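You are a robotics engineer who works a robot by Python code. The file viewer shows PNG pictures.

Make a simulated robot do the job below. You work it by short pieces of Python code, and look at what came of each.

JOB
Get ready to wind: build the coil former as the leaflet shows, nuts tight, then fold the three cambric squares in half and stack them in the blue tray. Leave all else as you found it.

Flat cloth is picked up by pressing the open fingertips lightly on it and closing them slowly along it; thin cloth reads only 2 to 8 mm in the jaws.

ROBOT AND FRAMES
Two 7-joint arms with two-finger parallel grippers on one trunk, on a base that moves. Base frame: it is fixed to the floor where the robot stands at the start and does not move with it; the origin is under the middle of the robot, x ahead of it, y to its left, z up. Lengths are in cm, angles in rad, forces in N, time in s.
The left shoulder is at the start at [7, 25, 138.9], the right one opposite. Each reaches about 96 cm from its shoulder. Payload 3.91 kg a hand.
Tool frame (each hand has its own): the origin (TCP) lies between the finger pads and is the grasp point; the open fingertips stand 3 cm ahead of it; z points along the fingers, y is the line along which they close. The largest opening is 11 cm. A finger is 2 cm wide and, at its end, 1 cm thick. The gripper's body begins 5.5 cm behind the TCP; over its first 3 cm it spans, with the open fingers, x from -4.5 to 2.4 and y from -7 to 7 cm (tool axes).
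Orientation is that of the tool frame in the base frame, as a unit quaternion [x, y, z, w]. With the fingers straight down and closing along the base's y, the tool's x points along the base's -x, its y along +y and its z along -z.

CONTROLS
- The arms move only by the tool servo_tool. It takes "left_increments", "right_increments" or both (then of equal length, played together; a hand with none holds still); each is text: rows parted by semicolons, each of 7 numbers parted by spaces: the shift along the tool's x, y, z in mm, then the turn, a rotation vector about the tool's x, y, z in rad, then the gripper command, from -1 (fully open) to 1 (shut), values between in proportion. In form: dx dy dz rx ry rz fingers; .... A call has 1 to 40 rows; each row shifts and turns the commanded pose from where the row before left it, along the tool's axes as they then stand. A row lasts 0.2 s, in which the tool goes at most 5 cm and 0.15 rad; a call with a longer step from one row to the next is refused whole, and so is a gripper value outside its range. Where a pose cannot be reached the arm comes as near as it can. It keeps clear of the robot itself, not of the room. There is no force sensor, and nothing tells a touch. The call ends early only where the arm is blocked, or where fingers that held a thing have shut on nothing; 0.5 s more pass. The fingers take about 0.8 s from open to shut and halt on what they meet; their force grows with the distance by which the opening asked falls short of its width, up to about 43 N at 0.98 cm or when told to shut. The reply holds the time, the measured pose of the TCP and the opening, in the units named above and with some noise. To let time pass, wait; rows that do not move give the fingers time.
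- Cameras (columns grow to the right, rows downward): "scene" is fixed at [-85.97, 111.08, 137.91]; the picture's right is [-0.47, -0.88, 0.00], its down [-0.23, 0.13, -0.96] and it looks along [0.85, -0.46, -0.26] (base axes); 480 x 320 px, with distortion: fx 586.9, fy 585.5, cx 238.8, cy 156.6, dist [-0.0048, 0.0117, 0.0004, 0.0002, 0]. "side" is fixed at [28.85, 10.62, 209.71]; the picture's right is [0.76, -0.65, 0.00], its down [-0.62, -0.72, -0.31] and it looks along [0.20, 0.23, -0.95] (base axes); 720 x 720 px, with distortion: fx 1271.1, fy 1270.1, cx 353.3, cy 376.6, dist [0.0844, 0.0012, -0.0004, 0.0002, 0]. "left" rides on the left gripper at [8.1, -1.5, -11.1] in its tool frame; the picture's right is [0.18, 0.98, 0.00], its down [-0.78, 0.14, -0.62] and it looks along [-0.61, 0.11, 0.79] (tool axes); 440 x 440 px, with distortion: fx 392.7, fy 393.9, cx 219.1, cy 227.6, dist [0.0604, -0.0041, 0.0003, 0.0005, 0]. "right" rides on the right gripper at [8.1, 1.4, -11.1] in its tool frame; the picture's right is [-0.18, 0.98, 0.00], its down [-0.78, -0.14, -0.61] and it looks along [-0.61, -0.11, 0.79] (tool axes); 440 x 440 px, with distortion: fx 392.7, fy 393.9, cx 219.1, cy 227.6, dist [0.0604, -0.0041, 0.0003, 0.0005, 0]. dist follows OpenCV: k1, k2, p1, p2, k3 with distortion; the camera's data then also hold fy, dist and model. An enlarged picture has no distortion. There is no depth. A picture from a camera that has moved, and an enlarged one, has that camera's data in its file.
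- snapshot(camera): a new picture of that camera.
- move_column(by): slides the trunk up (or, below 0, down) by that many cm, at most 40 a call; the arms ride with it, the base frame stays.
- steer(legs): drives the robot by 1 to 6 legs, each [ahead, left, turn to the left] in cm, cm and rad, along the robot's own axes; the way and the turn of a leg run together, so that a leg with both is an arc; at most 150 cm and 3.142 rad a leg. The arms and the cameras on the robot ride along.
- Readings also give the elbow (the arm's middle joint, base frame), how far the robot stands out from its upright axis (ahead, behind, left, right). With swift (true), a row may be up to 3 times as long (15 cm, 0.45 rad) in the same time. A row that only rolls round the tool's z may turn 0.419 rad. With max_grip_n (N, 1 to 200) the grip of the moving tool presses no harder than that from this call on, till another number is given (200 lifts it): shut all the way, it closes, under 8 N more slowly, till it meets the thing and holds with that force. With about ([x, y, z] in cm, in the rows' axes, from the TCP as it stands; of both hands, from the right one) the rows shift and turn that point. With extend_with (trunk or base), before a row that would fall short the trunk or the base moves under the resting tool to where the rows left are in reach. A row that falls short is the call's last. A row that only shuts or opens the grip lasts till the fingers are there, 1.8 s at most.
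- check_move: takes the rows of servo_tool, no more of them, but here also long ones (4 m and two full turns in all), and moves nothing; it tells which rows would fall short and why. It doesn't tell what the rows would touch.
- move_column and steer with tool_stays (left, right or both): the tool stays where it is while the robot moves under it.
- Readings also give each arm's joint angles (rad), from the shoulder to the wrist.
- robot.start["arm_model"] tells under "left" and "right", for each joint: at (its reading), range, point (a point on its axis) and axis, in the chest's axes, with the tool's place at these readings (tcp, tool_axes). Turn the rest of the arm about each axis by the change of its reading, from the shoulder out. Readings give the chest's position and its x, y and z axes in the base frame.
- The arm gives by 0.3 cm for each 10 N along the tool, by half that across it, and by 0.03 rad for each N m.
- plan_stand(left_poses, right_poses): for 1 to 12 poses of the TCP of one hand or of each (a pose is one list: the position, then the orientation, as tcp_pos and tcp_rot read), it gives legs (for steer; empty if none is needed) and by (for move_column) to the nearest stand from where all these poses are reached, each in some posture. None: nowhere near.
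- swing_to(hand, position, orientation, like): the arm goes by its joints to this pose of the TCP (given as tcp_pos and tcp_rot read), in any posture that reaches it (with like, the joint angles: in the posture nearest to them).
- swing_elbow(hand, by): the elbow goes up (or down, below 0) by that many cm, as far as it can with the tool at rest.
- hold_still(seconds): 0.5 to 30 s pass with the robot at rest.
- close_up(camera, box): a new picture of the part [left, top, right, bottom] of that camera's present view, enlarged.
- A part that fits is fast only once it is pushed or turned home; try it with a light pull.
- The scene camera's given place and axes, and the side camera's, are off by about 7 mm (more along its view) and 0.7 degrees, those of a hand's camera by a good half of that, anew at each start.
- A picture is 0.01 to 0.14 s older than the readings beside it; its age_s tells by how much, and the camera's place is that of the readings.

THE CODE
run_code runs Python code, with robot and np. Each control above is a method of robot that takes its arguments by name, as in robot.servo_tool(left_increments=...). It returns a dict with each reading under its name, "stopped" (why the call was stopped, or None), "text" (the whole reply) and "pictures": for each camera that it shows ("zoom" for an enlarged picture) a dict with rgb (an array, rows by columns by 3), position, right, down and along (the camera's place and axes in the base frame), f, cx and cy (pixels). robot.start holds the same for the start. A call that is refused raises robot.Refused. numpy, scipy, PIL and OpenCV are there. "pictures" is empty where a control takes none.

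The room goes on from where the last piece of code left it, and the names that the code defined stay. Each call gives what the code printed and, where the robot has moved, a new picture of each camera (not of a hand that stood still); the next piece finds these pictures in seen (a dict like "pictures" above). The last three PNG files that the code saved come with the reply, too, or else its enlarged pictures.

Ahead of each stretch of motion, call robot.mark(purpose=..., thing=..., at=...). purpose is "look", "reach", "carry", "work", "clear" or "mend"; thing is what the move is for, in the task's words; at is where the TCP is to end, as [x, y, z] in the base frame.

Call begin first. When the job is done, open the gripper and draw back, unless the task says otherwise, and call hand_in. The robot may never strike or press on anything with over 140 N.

Request:
begin()

```text
The code runs in /workdir/runs/start0.
time_s: 0.0
left_tcp_pos: [46.58, 48.21, 100.22]
left_tcp_rot: [0.001, 1.0, 0.001, 0.002]
left_grip_width: 10.99
left_joint angles: [0.058, 0.885, -0.058, 1.857, 0.904, -1.758, 0.258]
left_elbow: [10.48, 55.9, 113.61]
right_tcp_pos: [42.56, -0.93, 100.91]
right_tcp_rot: [0.001, 1.0, 0.0, 0.001]
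right_grip_width: 10.99
right_joint angles: [0.539, 0.225, -0.984, 1.951, 0.628, -2.009, 1.183]
right_elbow: [28.19, -32.31, 105.7]
trunk travel left (down, up): [-82.4, 11.6]
robot x, y, heading: [-0.02, -0.36, 0.0]
stands out: [51.0, 29.0, 64.0, 40.0]
chest position: [0.38, 0.23, 138.85]
chest axes: [[1.0, 0.0, -0.0027], [0.0, 1.0, -0.0015], [0.0027, 0.0015, 1.0]]
at 0 s; pictures: scene, right, left, side
```

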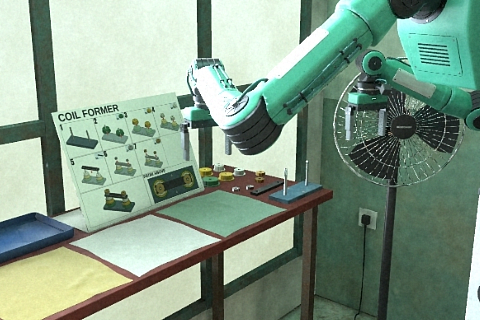

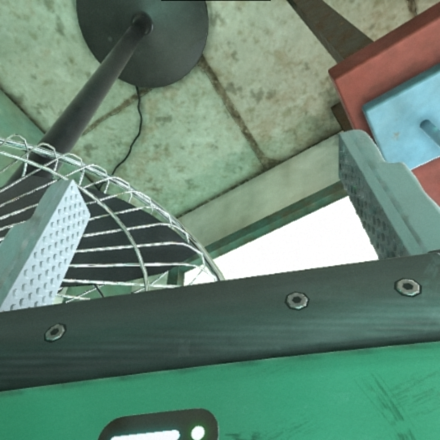

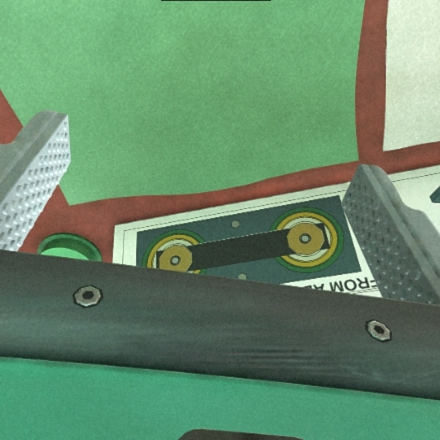

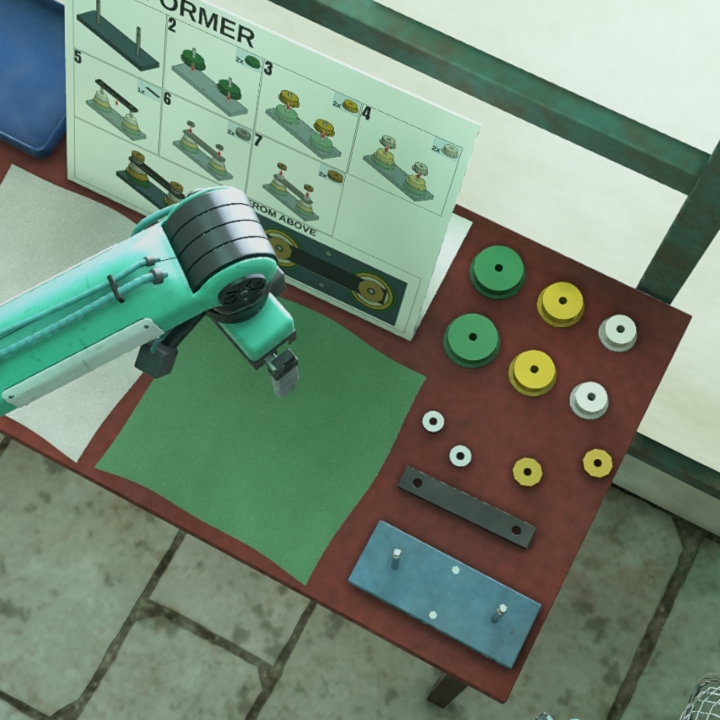

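```python
print(robot.start.keys())
for k,v in robot.start.items():
    if k not in('pictures','text'): print(k, v)
for k,p in robot.start['pictures'].items():
    print(k,{a:b for a,b in p.items() if a!='rgb'})
from PIL import Image
def cu(cam,box,name=None):
    r=robot.close_up(camera=cam,box=box)
    p=r['pictures']['zoom']
    if name: Image.fromarray(p['rgb']).save(name)
    return p
p=cu('side',[60,0,280,220],'a.png'); print(p['rgb'].shape)
cu('side',[250,30,480,260],'b.png')
cu('scene',[50,85,210,235],'c.png')
```

```text
dict_keys(['stopped', 'text', 'time_s', 'left_tcp_pos', 'left_tcp_rot', 'left_grip_width', 'left_joint angles', 'left_elbow', 'right_tcp_pos', 'right_tcp_rot', 'right_grip_width', 'right_joint angles', 'right_elbow', 'trunk travel left (down, up)', 'robot x, y, heading', 'stands out', 'chest position', 'chest axes', 'pictures', 'arm_model'])
stopped None
time_s 0.0
left_tcp_pos [46.58, 48.21, 100.22]
left_tcp_rot [0.001, 1.0, 0.001, 0.002]
left_grip_width 10.99
left_joint angles [0.058, 0.885, -0.058, 1.857, 0.904, -1.758, 0.258]
left_elbow [10.48, 55.9, 113.61]
right_tcp_pos [42.56, -0.93, 100.91]
right_tcp_rot [0.001, 1.0, 0.0, 0.001]
right_grip_width 10.99
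right_joint angles [0.539, 0.225, -0.984, 1.951, 0.628, -2.009, 1.183]
right_elbow [28.19, -32.31, 105.7]
trunk travel left (down, up) [-82.4, 11.6]
robot x, y, heading [-0.02, -0.36, 0.0]
stands out [51.0, 29.0, 64.0, 40.0]
chest position [0.38, 0.23, 138.85]
chest axes [[1.0, 0.0, -0.0027], [0.0, 1.0, -0.0015], [0.0027, 0.0015, 1.0]]
arm_model {'left': {'at': [0.0576, 0.88523, -0.05794, 1.85651, 0.90408, -1.75755, 0.25848], 'range': [[-1.15192, 2.96706], [-0.40143, 2.56563], [-2.56563, 2.56563], [0.03491, 2.51327], [-2.86234, 2.86234], [-2.00713, 2.00713], [-3.00197, 3.00197]], 'point': [[6.62, 17.23, 0.08], [6.62, 24.79, 0.09], [7.08, 34.09, -7.48], [10.15, 55.72, -25.12], [22.01, 54.18, -24.04], [45.86, 47.8, -19.2], [45.9, 47.83, -24.69]], 'axis': [[0.0, -1.0, -0.0015], [0.9982, -0.0001, 0.0602], [-0.0381, -0.775, 0.6309], [-0.0113, -0.6309, -0.7757], [-0.948, 0.2536, -0.1925], [-0.257, -0.9664, -0.0074], [-0.0086, -0.0054, 0.9999]], 'slides': [False, False, False, False, False, False, False], 'tcp': [46.02, 47.9, -38.19], 'tool_axes': [[-1.0, 0.0016, -0.0086], [0.0015, 1.0, 0.0054], [0.0086, 0.0054, -0.9999]]}, 'right': {'at': [0.54, 0.22427, -0.98471, 1.95215, 0.62849, -2.00957, 1.18246], 'range': [[-1.15192, 2.96706], [-0.40143, 2.56563], [-2.56563, 2.56563], [0.03491, 2.51327], [-2.86234, 2.86234], [-2.00713, 2.00713], [-3.00197, 3.00197]], 'point': [[6.62, -17.65, 0.02], [6.62, -25.21, 0.01], [12.66, -27.86, -10.01], [27.9, -32.43, -33.14], [33.3, -22.34, -29.5], [41.88, -1.3, -18.69], [41.92, -1.29, -24.19]], 'axis': [[0.0, -1.0, -0.0015], [-0.8563, 0.0008, -0.5165], [0.5036, -0.2212, -0.8352], [0.6498, -0.5401, 0.5348], [0.341, 0.836, 0.4298], [0.925, -0.3799, 0.005], [0.0067, 0.0032, -1.0]], 'slides': [False, False, False, False, False, False, False], 'tcp':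 [42.01, -1.24, -37.69], 'tool_axes': [[-1.0, 0.0014, -0.0067], [0.0014, 1.0, 0.0032], [0.0067, 0.0032, -1.0]]}}
scene {'position': array([-85.97, 111.08, 137.91]), 'right': array([-0.4738, -0.8806,  0.    ]), 'down': array([-0.233 ,  0.1254, -0.9644]), 'along': array([ 0.8492, -0.457 , -0.2645]), 'f': 586.9, 'cx': 238.8, 'cy': 156.6, 'fy': 585.5, 'dist': array([-0.0048,  0.0117,  0.0004,  0.0002,  0.    ]), 'model': 'radial', 'age_s': 0.098}
right {'position': array([ 34.46,   0.52, 111.92]), 'right': array([1.782e-01, 9.839e-01, 6.000e-04]), 'down': array([ 0.7742, -0.1406,  0.617 ]), 'along': array([ 0.6073, -0.1095, -0.7869]), 'f': 392.7, 'cx': 219.1, 'cy': 227.6, 'fy': 393.9, 'dist': array([ 0.0604, -0.0041,  0.0003,  0.0005,  0.    ]), 'model': 'radial', 'age_s': 0.1}
left {'position': array([ 38.36,  46.68, 111.19]), 'right': array([-0.1777,  0.9841,  0.0014]), 'down': array([0.773 , 0.1387, 0.6191]), 'along': array([ 0.609 ,  0.1111, -0.7853]), 'f': 392.7, 'cx': 219.1, 'cy': 227.6, 'fy': 393.9, 'dist': array([ 0.0604, -0.0041,  0.0003,  0.0005,  0.    ]), 'model': 'radial', 'age_s': 0.079}
side {'position': array([ 28.85,  10.62, 209.71]), 'right': array([ 0.7606, -0.6493,  0.    ]), 'down': array([-0.6182, -0.7242, -0.3055]), 'along': array([ 0.1984,  0.2324, -0.9522]), 'f': 1271.1, 'cx': 353.3, 'cy': 376.6, 'fy': 1270.1, 'dist': array([ 0.0844,  0.0012, -0.0004,  0.0002,  0.    ]), 'model': 'radial', 'age_s': 0.086}
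(720, 720, 3)
at 0 s; pictures: a.png, b.png, c.png
```

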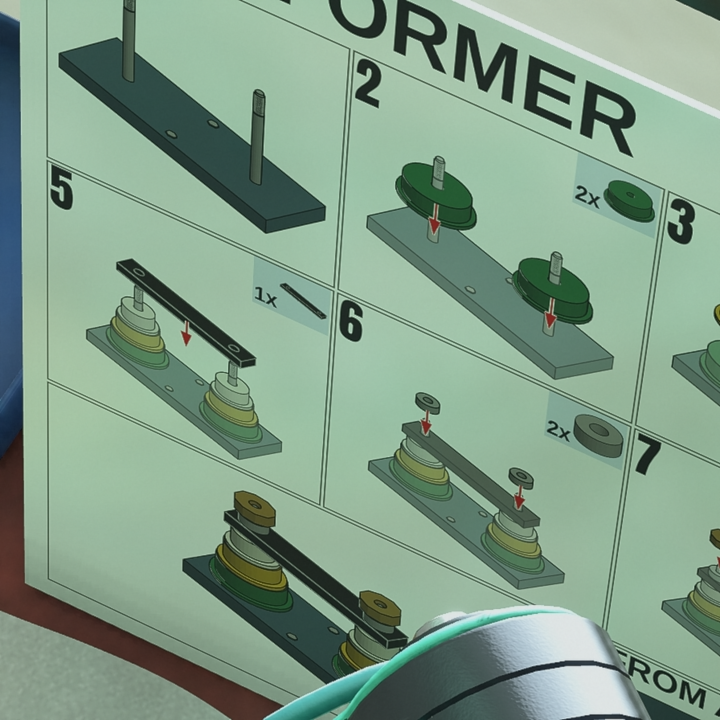

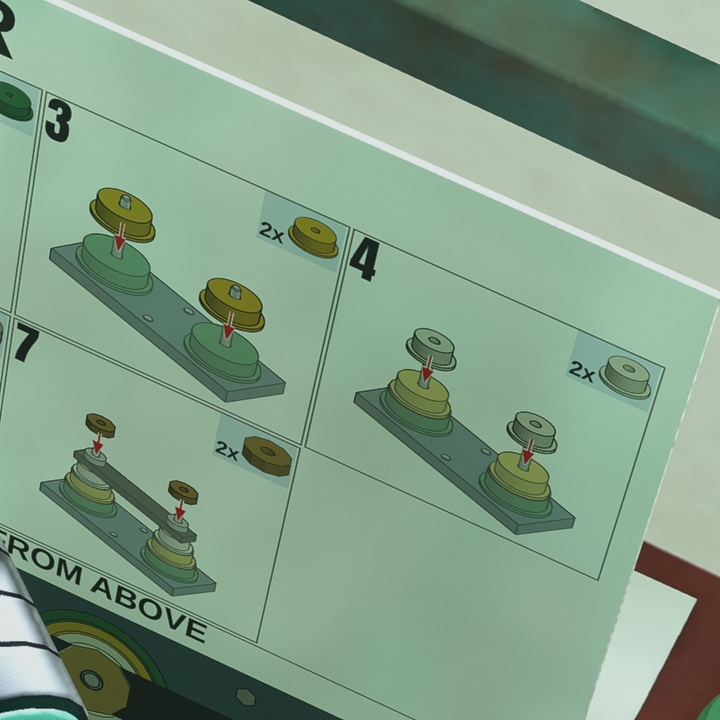

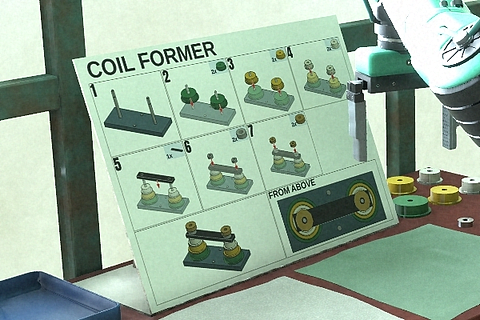

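```python
cu('side',[420,230,660,470],'a.png')
cu('side',[340,430,600,690],'b.png')
cu('scene',[190,140,340,230],'c.png')
```

```text
at 0 s; pictures: a.png, b.png, c.png
```

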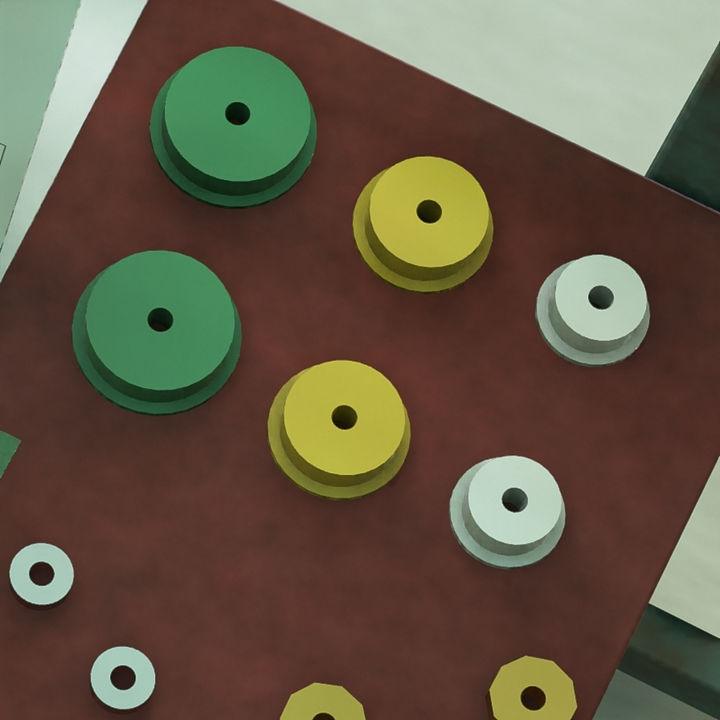

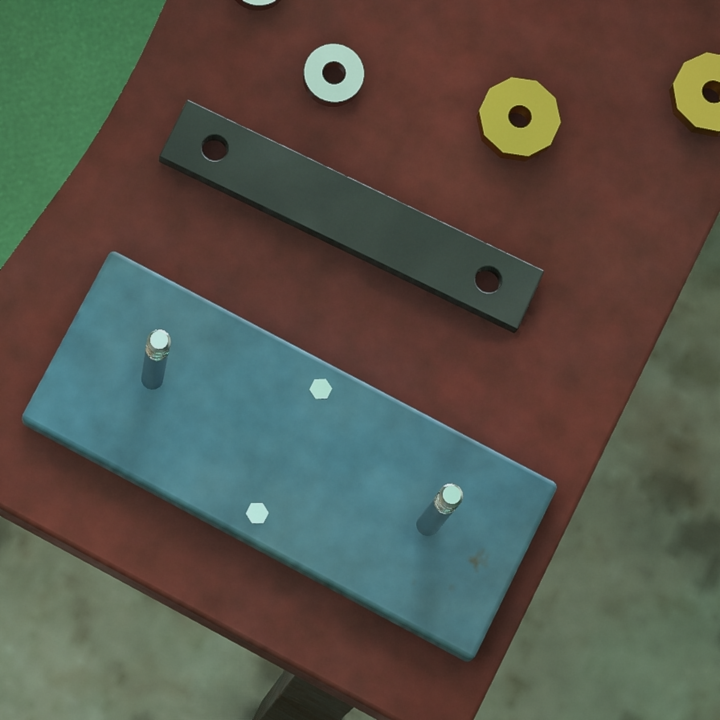

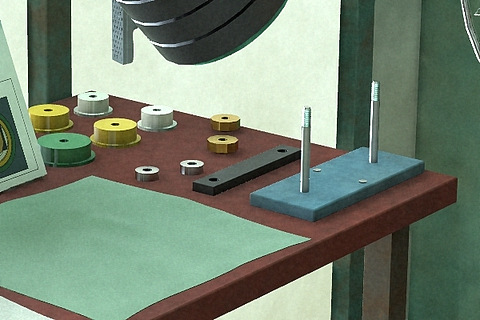

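```python
import cv2, pickle
def ray(p,u,v):
    K=np.array([[p['f'],0,p['cx']],[0,p.get('fy',p['f']),p['cy']],[0,0,1.]])
    d=p.get('dist',None)
    if d is None: d=np.zeros(5)
    x,y=cv2.undistortPoints(np.array([[[u,v]]],float),K,np.array(d,float))[0,0]
    r=x*np.array(p['right'])+y*np.array(p['down'])+np.array(p['along'])
    return np.array(p['position'],float), r/np.linalg.norm(r)
def onz(p,u,v,z):
    o,r=ray(p,u,v); return o+r*(z-o[2])/r[2]
def proj(p,X):
    X=np.atleast_2d(np.array(X,float))-np.array(p['position'])
    c=np.stack([X@np.array(p['right']),X@np.array(p['down']),X@np.array(p['along'])],1)
    K=np.array([[p['f'],0,p['cx']],[0,p.get('fy',p['f']),p['cy']],[0,0,1.]])
    d=p.get('dist',None)
    if d is None: d=np.zeros(5)
    return cv2.projectPoints(c,np.zeros(3),np.zeros(3),K,np.array(d,float))[0][:,0]
def tri(*obs):
    A=np.zeros((3,3));b=np.zeros(3);R=[]
    for p,u,v in obs:
        o,r=ray(p,u,v);M=np.eye(3)-np.outer(r,r);A+=M;b+=M@o;R.append((o,M))
    X=np.linalg.solve(A,b)
    return X,[round(float(np.linalg.norm(M@(X-o))),3) for o,M in R]
np.set_printoptions(precision=3,suppress=True,linewidth=160)
Z={}
Z['sc1']=cu('scene',[255,150,335,210],'a.png')
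Z['sc2']=cu('scene',[190,155,270,210],'b.png')
Z['sd1']=cu('side',[370,520,530,680],'c.png')
for k in Z: print(k,{a:b for a,b in Z[k].items() if a!='rgb'},Z[k]['rgb'].shape)
```

```text
sc1 {'position': array([-85.97, 111.08, 137.91]), 'right': array([-0.474, -0.881,  0.   ]), 'down': array([-0.233,  0.125, -0.964]), 'along': array([ 0.849, -0.457, -0.265]), 'f': 3124.7, 'cx': -59.2, 'cy': 35.1, 'age_s': 0.098} (320, 480, 3)
sc2 {'position': array([-85.97, 111.08, 137.91]), 'right': array([-0.474, -0.881,  0.   ]), 'down': array([-0.233,  0.125, -0.964]), 'along': array([ 0.849, -0.457, -0.265]), 'f': 3410.5, 'cx': 291.0, 'cy': 9.0, 'age_s': 0.098} (320, 480, 3)
sd1 {'position': array([ 28.85,  10.62, 209.71]), 'right': array([ 0.761, -0.649,  0.   ]), 'down': array([-0.618, -0.724, -0.305]), 'along': array([ 0.198,  0.232, -0.952]), 'f': 5733.6, 'cx': -74.9, 'cy': -644.6, 'age_s': 0.086} (720, 720, 3)
at 0 s; pictures: a.png, b.png, c.png
```

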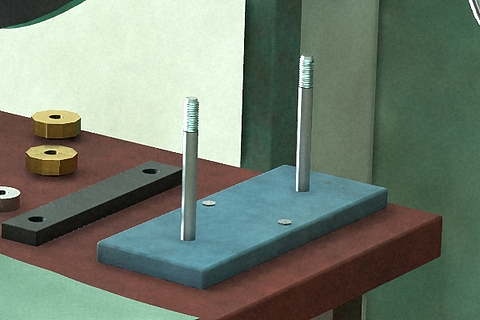

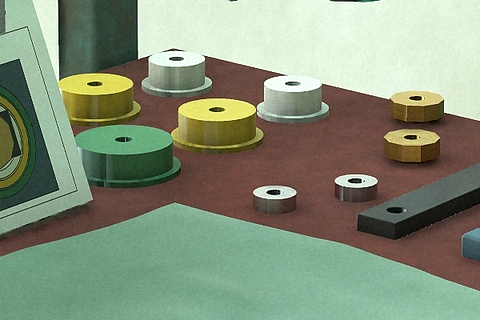

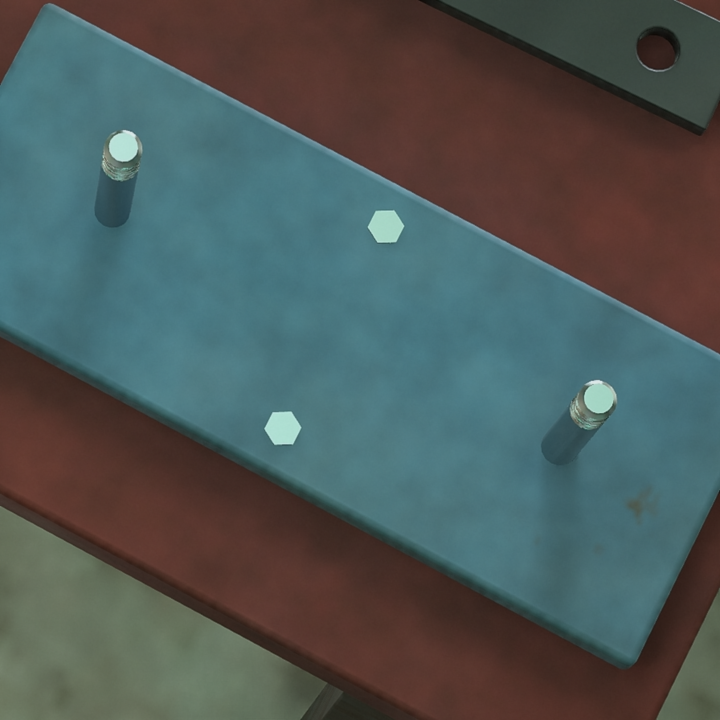

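```python
Z['sdA']=cu('side',[420,230,660,470]); Z['sdB']=cu('side',[340,430,600,690])
obs={
'studA_top':[(Z['sc1'],191,98),(Z['sd1'],123,146)],
'studB_top':[(Z['sc1'],306.5,56.5),(Z['sd1'],598,397)],
'studA_bot':[(Z['sc1'],188,238.5),(Z['sd1'],112,210)],
'studB_bot':[(Z['sc1'],302.5,189.5),(Z['sd1'],558,447)],
'bolt1':[(Z['sc1'],208.5,202.5),(Z['sd1'],386,226.5)],
'bolt2':[(Z['sc1'],284.5,221),(Z['sd1'],283,428)],
'barA':[(Z['sc1'],36,219),(Z['sdB'],215,147)],
'barB':[(Z['sc1'],150,171),(Z['sdB'],488,279)],
'G1':[(Z['sc2'],123,139.5),(Z['sdA'],160,319.5)],
'Y1':[(Z['sc2'],217,109.5),(Z['sdA'],344,417.5)],
'W1':[(Z['sc2'],293,84),(Z['sdA'],514.5,499.5)],
'Y2':[(Z['sc2'],95,84),(Z['sdA'],429,211)],
'W2':[(Z['sc2'],177,58),(Z['sdA'],601,297)],
'S1':[(Z['sc2'],274.5,192),(Z['sdA'],41.5,573.5)],
'S2':[(Z['sc2'],355.5,180),(Z['sdA'],123,677.5)],
'N1':[(Z['sc2'],411,136),(Z['sdB'],520,116.5)],
'N2':[(Z['sc2'],416,98),(Z['sdA'],533.5,698)],
}
T={}
for k,o in obs.items():
    T[k],e=tri(*o); print(k,T[k],e)
print(np.linalg.norm(T['studA_top']-T['studB_top']),np.linalg.norm(T['barA']-T['barB']))
S=robot.start['pictures']
for n,uv in dict(tc1=(691,316),tc2=(506,702),gc1=(427,377),gc2=(306,584),gc3=(95,467),wc1=(79,462),wc2=(12,165)).items():
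    print(n,onz(S['side'],*uv,76))
```

```text
studA_top [45.916 24.357 91.206] [0.749, 0.749]
studB_top [49.979 14.148 91.122] [0.792, 0.792]
studA_bot [45.907 24.325 83.417] [0.775, 0.775]
studB_bot [49.94  14.124 83.424] [0.819, 0.819]
bolt1 [50.281 20.145 83.487] [0.812, 0.812]
bolt2 [45.624 18.308 83.535] [0.801, 0.801]
barA [53.323 29.335 83.054] [0.813, 0.813]
barB [57.665 19.253 83.049] [0.863, 0.863]
G1 [67.997 37.315 83.762] [0.844, 0.844]
Y1 [70.461 30.489 83.764] [0.868, 0.868]
W1 [72.933 24.486 83.718] [0.874, 0.874]
Y2 [78.023 34.199 83.702] [0.881, 0.881]
W2 [80.401 27.922 83.742] [0.903, 0.903]
S1 [58.88  33.195 82.936] [0.811, 0.811]
S2 [58.562 28.624 82.968] [0.835, 0.835]
N1 [62.588 22.932 83.368] [0.883, 0.883]
N2 [68.709 19.015 83.274] [0.91, 0.91]
10.98829435625928 10.977196162434256
tc1 [89.951 24.208 76.   ]
tc2 [45.959  6.797 76.   ]
gc1 [62.87  37.934 76.   ]
gc2 [38.114 29.103 76.   ]
gc3 [28.927 53.524 76.   ]
wc1 [27.96  55.082 76.   ]
wc2 [43.376 88.459 76.   ]
at 0 s; pictures: 011_zoom.png, 012_zoom.png
```

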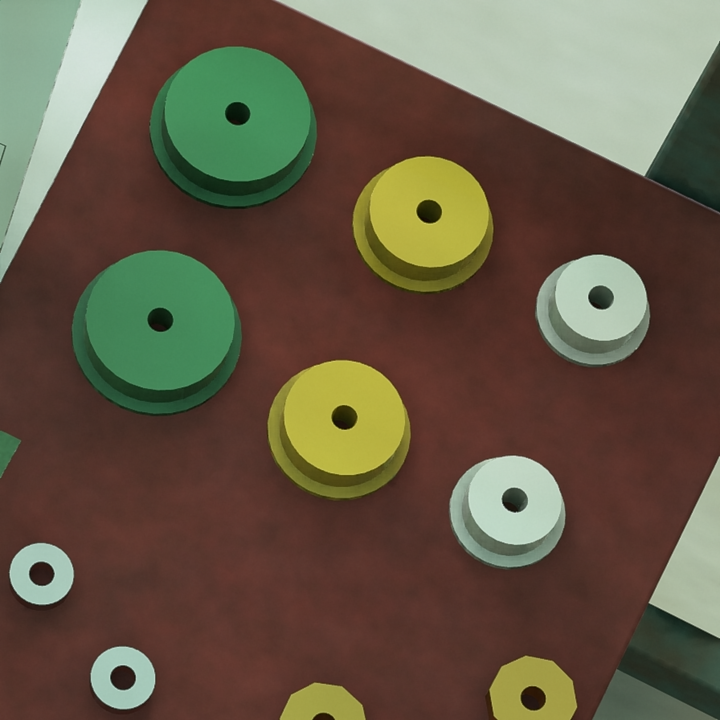

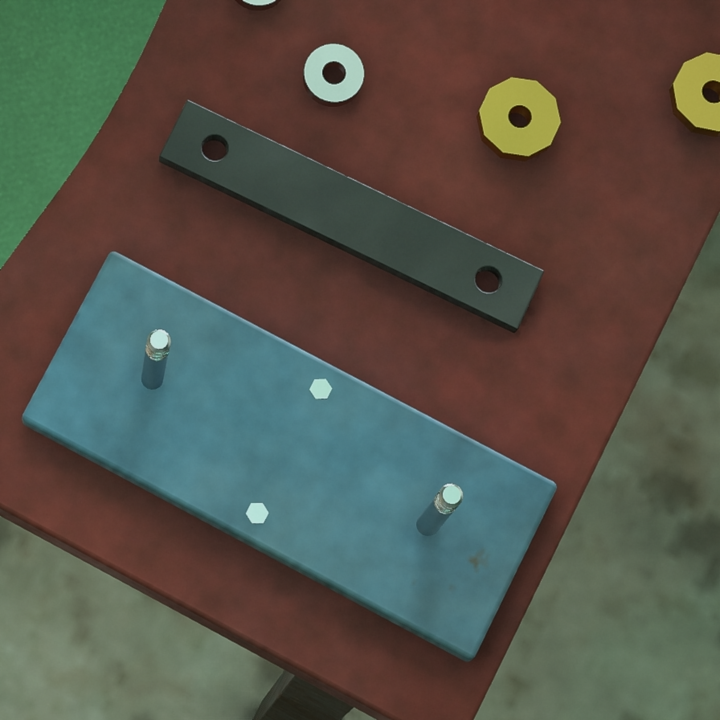

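```python
print('fan base',onz(S['right'],141,24,3))
print('fan pole',tri((S['right'],60,138),(S['scene'],392,200)))
print('leaf BR',tri((S['side'],412,339),(S['scene'],204,189)))
print('leaf TR',tri((S['side'],479,124),(S['scene'],175.5,92)))
print('leaf BL',tri((S['side'],67,179),(S['scene'],88,232)))
Z['r0']=cu('right',[300,10,440,150],'a.png')
Z['l0']=cu('left',[0,100,440,320],'b.png')
Z['sc3']=cu('scene',[320,50,480,200],'c.png')
```

```text
fan base [ 52.164 -22.298   3.   ]
fan pole (array([ 49.565, -18.86 ,  73.58 ]), [0.198, 0.198])
leaf BR (array([63.267, 41.528, 82.61 ]), [0.836, 0.836])
leaf TR (array([ 73.257,  45.899, 110.427]), [0.582, 0.582])
leaf BL (array([46.562, 80.184, 82.667]), [0.78, 0.78])
at 0 s; pictures: a.png, b.png, c.png
```

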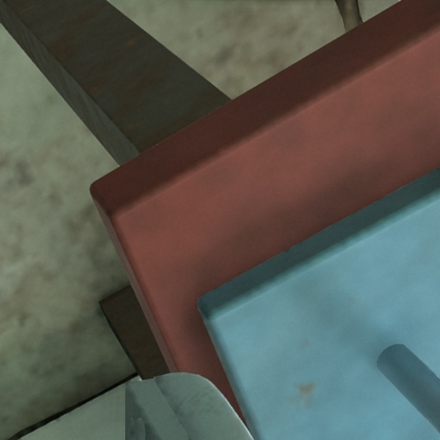

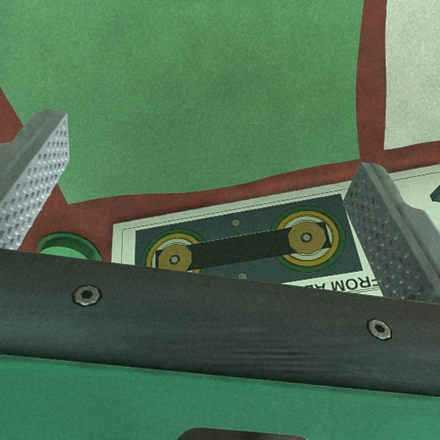

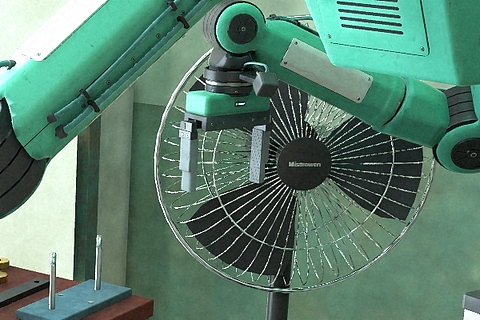

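```python
p=Z['sc3']
for n,uv in dict(hub=(304,165),left=(155,160),right=(437,160),bot=(295,291),pole=(277,310)).items():
    o,r=ray(p,*uv)
    print(n,[np.round(o+r*t,1) for t in (175,185,195)])
print('side guard',[onz(S['side'],700,685,z) for z in (100,110,120)])
print('right cam guard edge');
for uv in [(0,138),(70,155),(140,195),(200,245),(225,283)]:
    o,r=ray(S['right'],*uv); print(uv,[np.round(o+r*t,1) for t in (20,25,30,35)])
Z['sdF']=cu('side',[520,520,720,720],'a.png')
Z['scL']=cu('scene',[0,170,225,320],'b.png')
from scipy.spatial.transform import Rotation as Rot
AM=robot.start['arm_model']
def fk(hand,q,chest=None,axes=None,full=False):
    m=AM[hand]; R=np.eye(3); t=np.zeros(3); pts=[]
    for i in range(7):
        p0=np.array(m['point'][i]); pts.append(R@p0+t)
        Ri=Rot.from_rotvec(np.array(m['axis'][i])/np.linalg.norm(m['axis'][i])*(q[i]-m['at'][i])).as_matrix()
        t=t+R@(p0-Ri@p0); R=R@Ri
    P=R@np.array(m['tcp'])+t; Rt=R@np.array(m['tool_axes']).T
    pts=np.array(pts)
    if chest is not None:
        A=np.array(axes).T; P=A@P+chest; Rt=A@Rt; pts=pts@A.T+chest
    return (P,Rt,pts) if full else (P,Rt)
for h in('left','right'):
    P,Rt,pts=fk(h,robot.start[h+'_joint angles'],np.array(robot.start['chest position']),robot.start['chest axes'],True)
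    print(P,pts,np.linalg.norm(pts[3]-pts[1]),np.linalg.norm(pts[5]-pts[3]))
```

```text
hub [array([ 36.5,  -8.5, 101.5]), array([ 43.5, -15.4,  99.4]), array([ 50.5, -22.2,  97.4])]
left [array([ 49.5,   6.5, 101.3]), array([57.2,  0.5, 99.2]), array([65. , -5.4, 97.1])]
right [array([ 24.5, -20.1, 103.3]), array([ 30.9, -27.6, 101.3]), array([ 37.2, -35.1,  99.3])]
bot [array([33.3, -5.5, 85. ]), array([ 40.1, -12.2,  82. ]), array([ 46.9, -18.9,  79. ])]
pole [array([34.2, -3.4, 82.4]), array([41.1, -9.9, 79.2]), array([ 47.9, -16.5,  76.1])]
side guard [array([ 56.136,  -1.869, 100.   ]), array([ 53.649,  -0.73 , 110.   ]), array([ 51.162,   0.408, 120.   ])]
right cam guard edge
(0, 138) [array([ 40.3, -10.1,  96. ]), array([ 41.7, -12.7,  92. ]), array([ 43.2, -15.4,  88. ]), array([ 44.6, -18.1,  84.1])]
(70, 155) [array([41.8, -7.9, 95.3]), array([43.7, -9.9, 91.2]), array([ 45.5, -12. ,  87. ]), array([ 47.3, -14.1,  82.9])]
(140, 195) [array([44.4, -5.3, 95.5]), array([46.9, -6.7, 91.4]), array([49.3, -8.1, 87.4]), array([51.8, -9.6, 83.3])]
(200, 245) [array([47.1, -2.7, 96.8]), array([50.2, -3.6, 93. ]), array([53.4, -4.4, 89.2]), array([56.6, -5.2, 85.4])]
(225, 283) [array([48.7, -1.7, 98.1]), array([52.3, -2.3, 94.6]), array([55.8, -2.9, 91.1]), array([59.4, -3.4, 87.7])]
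[ 46.305  48.052 100.484] [[  7.     17.46  138.886]
 [  7.     25.02  138.885]
 [  7.443  34.307 131.298]
 [ 10.473  55.906 113.613]
 [ 22.334  54.363 114.672]
 [ 46.191  47.981 119.474]
 [ 46.218  48.003 113.984]] 40.05844599605996 37.053803819824786
[ 42.308  -1.116 100.98 ] [[  7.    -17.42  138.879]
 [  7.    -24.98  138.88 ]
 [ 13.002 -27.654 128.843]
 [ 28.156 -32.279 105.667]
 [ 33.587 -22.189 109.26 ]
 [ 42.245  -1.135 119.981]
 [ 42.265  -1.137 114.481]] 40.04874462330877 37.058453126706155
at 0 s; pictures: a.png, b.png
```

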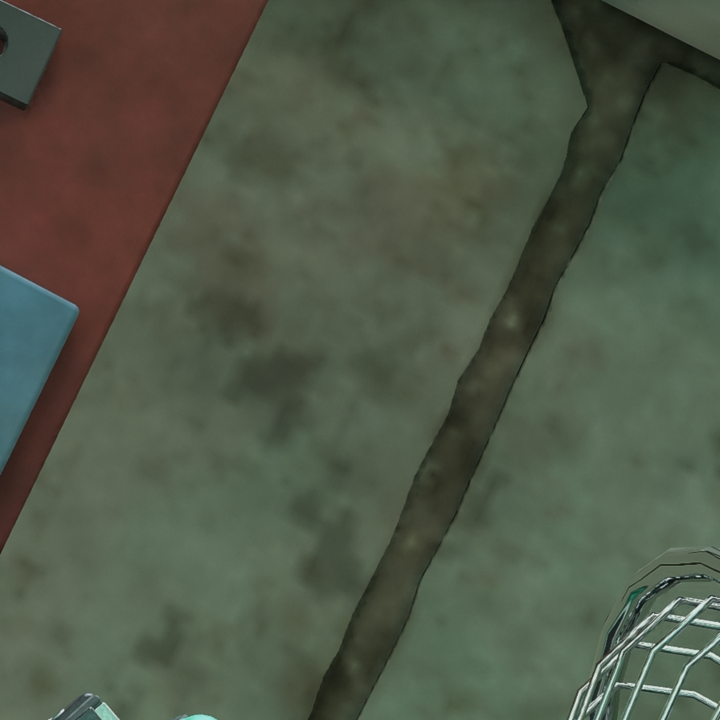

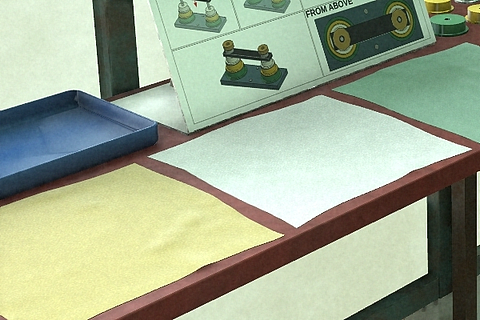

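```python
from scipy import ndimage as ndi
from scipy.optimize import least_squares
from PIL import ImageDraw
def zoom_at(cam,p,X,half):
    u,v=proj(p,X)[0]; H,W=p['rgb'].shape[:2]
    hw=half; hh=half*H/W
    l=min(max(u-hw,0),W-2*hw); t=min(max(v-hh,0),H-2*hh)
    return robot.close_up(camera=cam,box=[int(round(l)),int(round(t)),int(round(l+2*hw)),int(round(t+2*hh))])['pictures']['zoom']
def edge_pts(p,c,r,dr=0.15,angs=None,n=41,sign=0,sig=1.0):
    if angs is None: angs=np.linspace(0,2*np.pi,90,endpoint=False)
    img=ndi.gaussian_filter(p['rgb'].astype(float),(sig,sig,0)); out=[]
    rs=np.linspace(r-dr,r+dr,n)
    for a in angs:
        X=np.array(c)[None]+rs[:,None]*np.array([np.cos(a),np.sin(a),0])[None]
        uv=proj(p,X)
        if uv.min()<1 or uv[:,0].max()>img.shape[1]-2 or uv[:,1].max()>img.shape[0]-2: continue
        pr=np.stack([ndi.map_coordinates(img[...,k],[uv[:,1],uv[:,0]],order=1) for k in range(3)],1)
        g=np.gradient(pr,axis=0)
        m=np.linalg.norm(g,axis=1) if sign==0 else sign*g.sum(1)
        i=int(np.argmax(m[2:-2]))+2
        d=m[i-1]-2*m[i]+m[i+1]; off=0 if d>=0 else np.clip(0.5*(m[i-1]-m[i+1])/d,-1,1)
        rr=rs[i]+off*(rs[1]-rs[0]); out.append((c[0]+rr*np.cos(a),c[1]+rr*np.sin(a),m[i]))
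    return np.array(out)
def fit_circle(p,c,r,dr=0.15,angs=None,fixr=False,sign=0,it=3):
    c=np.array(c,float)
    for k in range(it):
        E=edge_pts(p,c,r,dr if k==0 else min(dr,0.1),angs,sign=sign)
        f=lambda x:(np.hypot(E[:,0]-x[0],E[:,1]-x[1])-(r if fixr else x[2]))
        s=least_squares(f,[c[0],c[1],r],loss='cauchy',f_scale=0.01)
        c[:2]=s.x[:2]; r=r if fixr else s.x[2]
    res=f(s.x)
    return c,r,float(np.median(np.abs(res))),float(np.mean(np.abs(res)<0.02))
def draw_circles(p,circs,name,pts=()):
    im=Image.fromarray(p['rgb']).convert('RGB'); d=ImageDraw.Draw(im)
    for c,r in circs:
        a=np.linspace(0,2*np.pi,60); uv=proj(p,np.array(c)[None]+r*np.stack([np.cos(a),np.sin(a),0*a],1))
        for u,v in uv: d.point((u,v),fill=(255,0,255)); d.point((u+1,v),fill=(255,0,255))
    for X in pts:
        u,v=proj(p,X)[0]; d.line((u-4,v,u+4,v),fill=(255,0,0)); d.line((u,v-4,u,v+4),fill=(255,0,0))
    if name: im.save(name)
    return im
# side-camera view of every feature at 6x
hz={'G':83.75,'Y':83.75,'W':83.75,'S':82.95,'N':83.35,'b':83.05}
init={k:onz(o[1][0],o[1][1],o[1][2],T[k][2]) for k,o in obs.items()}
init['G2']=onz(Z['sdA'],238,113,83.75)
SZ={};F0={}
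R0={'G':2.4,'Y':2.0,'W':1.55,'S':1.0,'N':1.35}
for k in ['G1','G2','Y1','Y2','W1','W2','S1','S2','N1','N2','barA','barB','studA_top','studB_top']:
    c=init[k].copy(); c[2]=hz.get(k[0],91.15)
    SZ[k]=zoom_at('side',S['side'],c,60)
    h=fit_circle(SZ[k],c,0.42 if k[0]!='s' else 0.3,0.12)
    o=fit_circle(SZ[k],h[0],R0[k[0]],0.25) if k[0] in R0 else None
    F0[k]=(h,o); print(k,'hole',h,'outer',o)
ims=[draw_circles(SZ[k],[F0[k][0][:2]]+([F0[k][1][:2]] if F0[k][1] else []),None) for k in('G1','N1','studA_top')]
for im,n in zip(ims,'abc'): im.save(n+'.png')
```

```text
G1 hole (array([67.495, 36.576, 83.75 ]), np.float64(0.4501874995666639), 0.0022217241509201457, 1.0) outer (array([67.496, 36.576, 83.75 ]), np.float64(2.594520536892559), 0.002953847003118071, 0.9444444444444444)
G2 hole (array([74.827, 40.568, 83.75 ]), np.float64(0.44892798718356697), 0.002079176808621741, 1.0) outer (array([74.827, 40.569, 83.75 ]), np.float64(2.59606479692053), 0.0033424788646017056, 0.9444444444444444)
Y1 hole (array([69.947, 29.755, 83.75 ]), np.float64(0.4492353103084193), 0.002103999847163057, 1.0) outer (array([69.947, 29.756, 83.75 ]), np.float64(2.097152438256064), 0.002877919331191192, 0.9333333333333333)
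Y2 hole (array([77.45 , 33.415, 83.75 ]), np.float64(0.4498632842286182), 0.002277871319264907, 1.0) outer (array([77.45 , 33.413, 83.75 ]), np.float64(2.0981626180706976), 0.002655468967880825, 0.9444444444444444)
W1 hole (array([72.371, 23.744, 83.75 ]), np.float64(0.4505291239515088), 0.0020860068493887274, 1.0) outer (array([72.371, 23.744, 83.75 ]), np.float64(1.599488765619421), 0.002528292600181059, 0.9)
W2 hole (array([79.815, 27.146, 83.75 ]), np.float64(0.44933558060513656), 0.002317390663629487, 1.0) outer (array([79.815, 27.146, 83.75 ]), np.float64(1.5997663109216322), 0.002830013079018423, 0.9444444444444444)
S1 hole (array([58.389, 32.499, 82.95 ]), np.float64(0.4390540331374192), 0.002019131121851314, 1.0) outer (array([58.39, 32.5 , 82.95]), np.float64(1.1016890914335242), 0.0023368725354456776, 1.0)
S2 hole (array([58.056, 27.926, 82.95 ]), np.float64(0.4390470138165888), 0.001859176204673435, 1.0) outer (array([58.055, 27.926, 82.95 ]), np.float64(1.1026389931010223), 0.002201448896901659, 1.0)
N1 hole (array([62.048, 22.212, 83.35 ]), np.float64(0.4294102126806388), 0.00205093645604823, 1.0) outer (array([62.045, 22.213, 83.35 ]), np.float64(1.445285144069931), 0.01206643695532783, 0.6777777777777778)
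N2 hole (array([68.099, 18.277, 83.35 ]), np.float64(0.4299699776102667), 0.0019408558645773455, 1.0) outer (array([68.099, 18.275, 83.35 ]), np.float64(1.4446738403691317), 0.01201115288816268, 0.6666666666666666)
barA hole (array([52.826, 28.652, 83.05 ]), np.float64(0.4902237410944162), 0.004607385574753264, 0.8666666666666667) outer None
barB hole (array([57.141, 18.549, 83.05 ]), np.float64(0.49243083694520023), 0.005009152342022677, 0.9) outer None
studA_top hole (array([45.458, 23.73 , 91.15 ]), np.float64(0.3001660254711697), 0.0024918668750784634, 0.8555555555555555) outer None
studB_top hole (array([49.501, 13.509, 91.15 ]), np.float64(0.327044936005394), 0.010582520016397895, 0.6666666666666666) outer None
at 0 s; pictures: a.png, b.png, c.png
```

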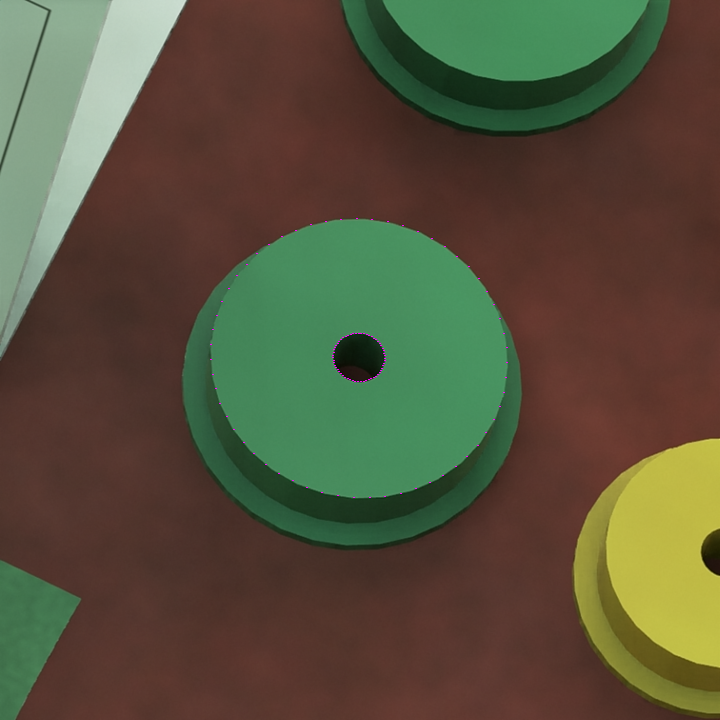

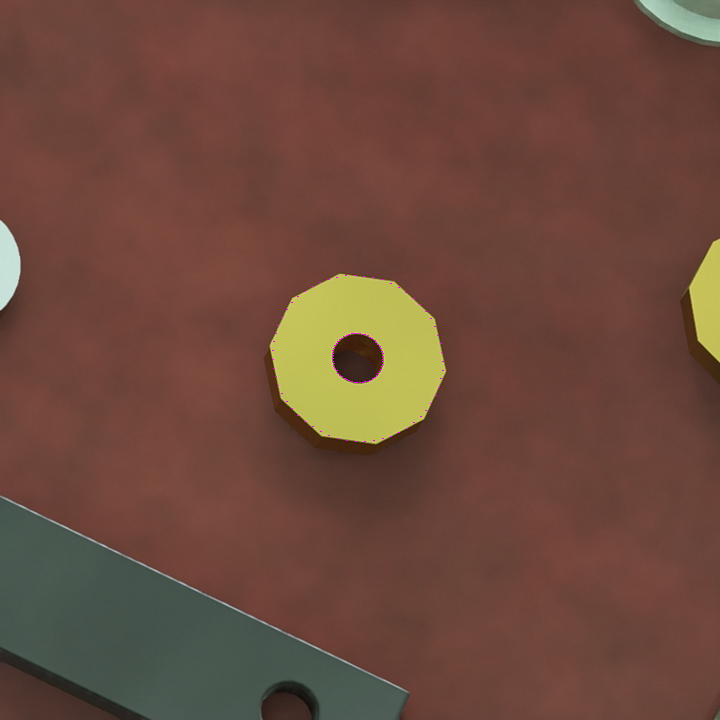

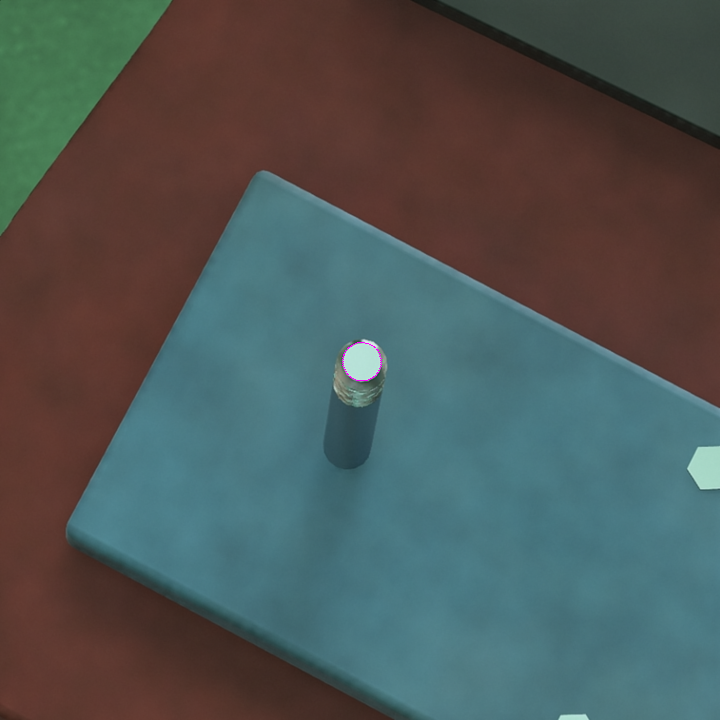

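```python
Z['gR']=cu('scene',[320,45,470,145],'a.png')
Z['gL']=cu('side',[120,170,360,410],'b.png')
Z['gL2']=cu('scene',[130,50,280,170],'c.png')
print(proj(Z['gR'],[[42.56,-.93+5.5,97.9],[42.56,-.93-5.5,97.9],[42.3,-1.1,120]]))
print(proj(Z['gL'],[[46.58,48.21-5.5,97.2],[46.2,48,119.5]]), Z['gL']['f'])
print(proj(Z['gL2'],[[46.58,48.21+5.5,97.2],[46.58,48.21-5.5,97.2],[46.2,48,119.5]]), Z['gL2']['f'])
```

```text
[[107.003 304.547]
 [200.97  291.177]
 [172.785  54.122]]
[[461.556 625.046]
 [267.825 220.736]] 3818.4
[[201.762 296.436]
 [303.702 282.111]
 [254.273  60.11 ]] 1560.2
at 0 s; pictures: a.png, b.png, c.png
```

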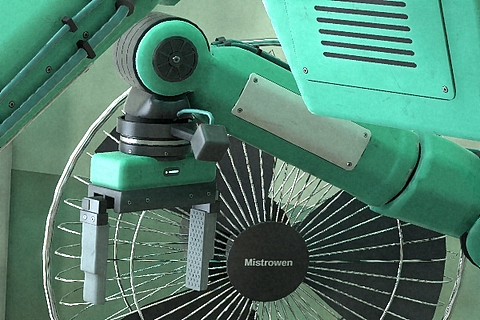

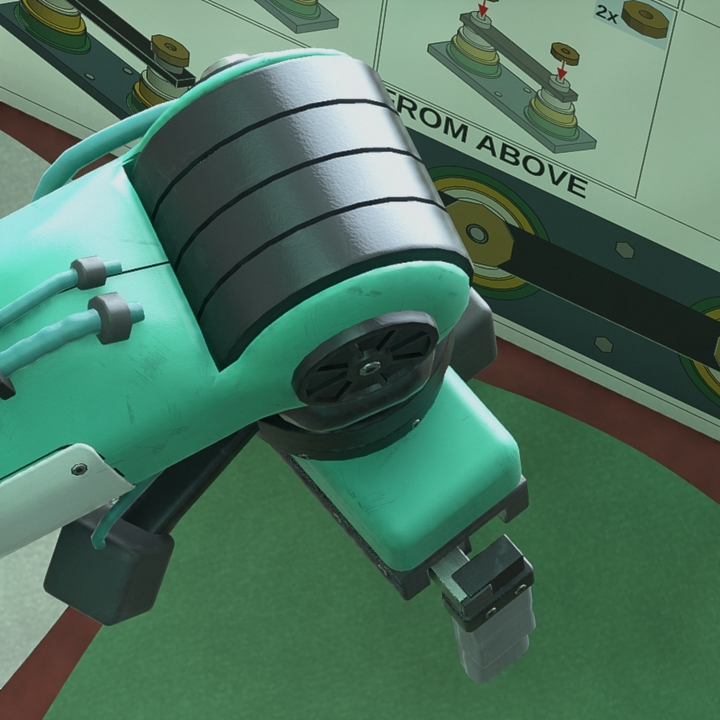

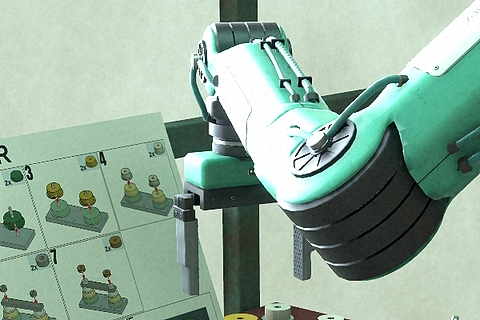

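```python
TH=0.377
Ah=np.array([np.cos(TH),np.sin(TH),0]); Lh=np.array([-np.sin(TH),np.cos(TH),0]); Zh=np.array([0,0,1.])
def W(a,l,z): return a*Ah+l*Lh+z*Zh
def AL(X): X=np.array(X,float); return np.array([X@Ah,X@Lh,X[2]])
LOG=[]
def show(r):
    global last
    last=r; LOG.append({k:v for k,v in r.items() if k not in('pictures',)})
    print('t',r.get('time_s'),'stopped',r.get('stopped'))
    for h in('left','right'):
        if h+'_tcp_pos' in r: print(h,'AL',AL(r[h+'_tcp_pos']),r[h+'_tcp_pos'],r[h+'_tcp_rot'],'grip',r[h+'_grip_width'],'q',r[h+'_joint angles'],'elbowAL',AL(r[h+'_elbow']))
    print('base',r.get('robot x, y, heading'),'chest',r.get('chest position'))
    return r
robot.mark(purpose='reach',thing='coil former parts on the table',at=list(W(58.6,39.4,101)))
r=show(robot.steer(legs=[[8.38,42.85,TH]])); print(r['text'])
```

```text
t 2.5 stopped None
left AL [ 62.972  87.385 100.18 ] [26.38, 104.43, 100.18] [-0.183, 0.983, 0.0, 0.001] grip 10.99 q [0.059, 0.883, -0.059, 1.861, 0.904, -1.761, 0.262] elbowAL [ 26.923  95.162 113.6  ]
right AL [ 58.613  38.292 100.89 ] [40.4, 57.18, 100.89] [-0.183, 0.983, -0.002, 0.0] grip 10.99 q [0.539, 0.227, -0.983, 1.955, 0.63, -2.011, 1.182] elbowAL [ 44.009   6.786 105.71 ]
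base [0.51, 42.38, 0.371] chest [0.61, 43.24, 138.83]
time_s: 2.5
left_tcp_pos: [26.38, 104.43, 100.18]
left_tcp_rot: [-0.183, 0.983, 0.0, 0.001]
left_grip_width: 10.99
left_joint angles: [0.059, 0.883, -0.059, 1.861, 0.904, -1.761, 0.262]
left_elbow: [-10.0, 98.39, 113.6]
right_tcp_pos: [40.4, 57.18, 100.89]
right_tcp_rot: [-0.183, 0.983, -0.002, 0.0]
right_grip_width: 10.99
right_joint angles: [0.539, 0.227, -0.983, 1.955, 0.63, -2.011, 1.182]
right_elbow: [38.42, 22.51, 105.71]
trunk travel left (down, up): [-82.4, 11.6]
robot x, y, heading: [0.51, 42.38, 0.371]
stands out: [51.0, 29.0, 64.0, 40.0]
chest position: [0.61, 43.24, 138.83]
chest axes: [[0.9321, 0.3621, -0.0033], [-0.3621, 0.9321, -0.0045], [0.0015, 0.0054, 1.0]]
at 2 s; pictures: scene, right, left, side
```

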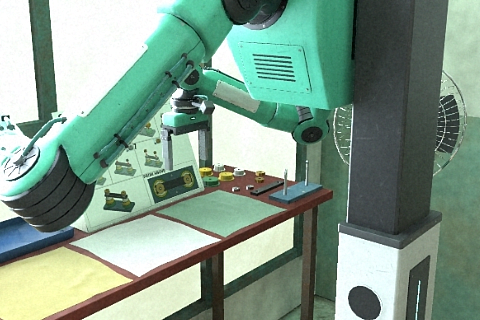

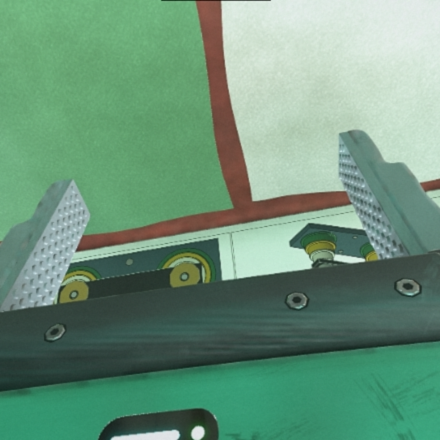

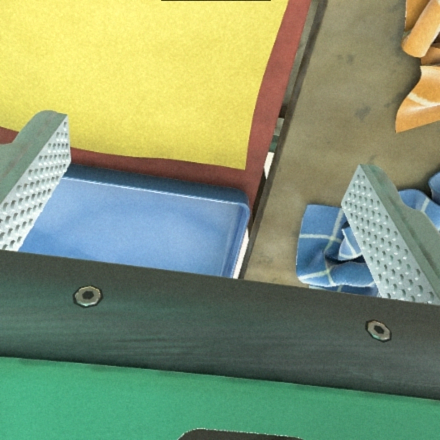

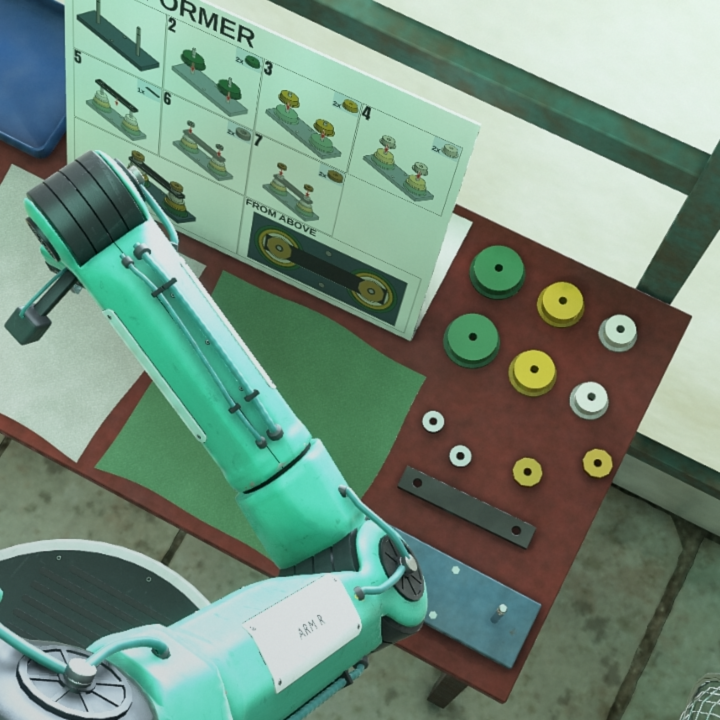

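```python
S1=seen
zt=82.15
def cmp(n,pa,uva,pb,uvb,z):
    a=onz(pa,*uva,z); b=onz(pb,*uvb,z); print(n,AL(a),AL(b),'diff',AL(a-b),'tri',AL(tri((pa,*uva),(pb,*uvb))[0]))
cmp('studB base',Z['r0'],(397,362),Z['sd1'],(558,447),83.4)
cmp('plate corner',Z['r0'],(203,305),Z['sd1'],(631,665),83.4)
cmp('green BR',S['left'],(70,205),S['side'],(427,377),zt)
cmp('green BL',S['left'],(360,161),S1['side'],(224,271),zt)
cmp('green BL r',S1['right'],(234,208),S1['side'],(224,271),zt)
cmp('white BR r',S1['right'],(252,202),S1['side'],(207,265),zt)
for uv in [(247,170),(250,203),(60,175)]: print('left cam',AL(onz(S1['left'],*uv,zt)))
for k in F0: print(k,AL(F0[k][0][0]))
print('leaf',AL([63.267, 41.528, 82.61]),AL([ 73.257,  45.899, 110.427]), AL(onz(S['side'],479,124,110.4)),AL(onz(S['side'],412,339,82.6)))
rs=[robot.snapshot(camera='right') for i in range(5)]
print(rs[0].keys())
for q in rs: print(q.get('time_s'),q.get('right_tcp_pos'),q.get('right_tcp_rot'),q['pictures']['right']['position'],q['pictures']['right']['along'])
```

```text
studB base [51.176 -5.57  83.4  ] [50.925 -5.669 83.4  ] diff [0.252 0.098 0.   ] tri [50.858 -5.665 83.866]
plate corner [47.36  -9.045 83.4  ] [47.478 -9.098 83.4  ] diff [-0.118  0.053  0.   ] tri [47.483 -9.067 83.209]
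green BR [70.148 12.258 82.15 ] [70.502 11.534 82.15 ] diff [-0.354  0.724  0.   ] tri [70.816 11.629 81.069]
green BL [70.767 37.568 82.15 ] [70.964 36.387 82.15 ] diff [-0.197  1.18   0.   ] tri [71.409 37.329 80.932]
green BL r [71.439 37.225 82.15 ] [70.964 36.387 82.15 ] diff [0.475 0.838 0.   ] tri [71.495 36.903 81.51 ]
white BR r [71.08  38.954 82.15 ] [70.711 38.355 82.15 ] diff [0.369 0.598 0.   ] tri [71.066 38.729 81.763]
left cam [70.745 91.095 82.15 ]
left cam [73.972 92.081 82.15 ]
left cam [73.979 75.682 82.15 ]
G1 [76.22  9.16 83.75]
G2 [84.506 10.172 83.75 ]
Y1 [75.989  1.916 83.75 ]
Y2 [84.312  2.556 83.75 ]
W1 [76.03  -4.566 83.75 ]
W2 [84.203 -4.143 83.75 ]
S1 [66.253  8.722 82.95 ]
S2 [64.259  4.593 82.95 ]
N1 [65.867 -2.189 83.35 ]
N2 [70.045 -8.076 83.35 ]
barA [59.664  7.193 83.05 ]
barB [59.957 -3.79  83.05 ]
studA_top [51.002  5.329 91.15 ]
studB_top [50.997 -5.663 91.15 ]
leaf [74.112 15.321 82.61 ] [ 85.009  15.707 110.427] [ 84.493  15.324 110.4  ] [73.393 14.811 82.6  ]
dict_keys(['stopped', 'text', 'taken', 'pictures'])
None None None [ 32.32  55.65 111.95] [ 0.606  0.115 -0.787]
None None None [ 32.32  55.65 111.95] [ 0.606  0.115 -0.787]
None None None [ 32.32  55.65 111.95] [ 0.606  0.115 -0.787]
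None None None [ 32.32  55.65 111.95] [ 0.606  0.115 -0.787]
None None None [ 32.32  55.65 111.95] [ 0.606  0.115 -0.787]
at 2 s; pictures: none, as the robot has not moved
```

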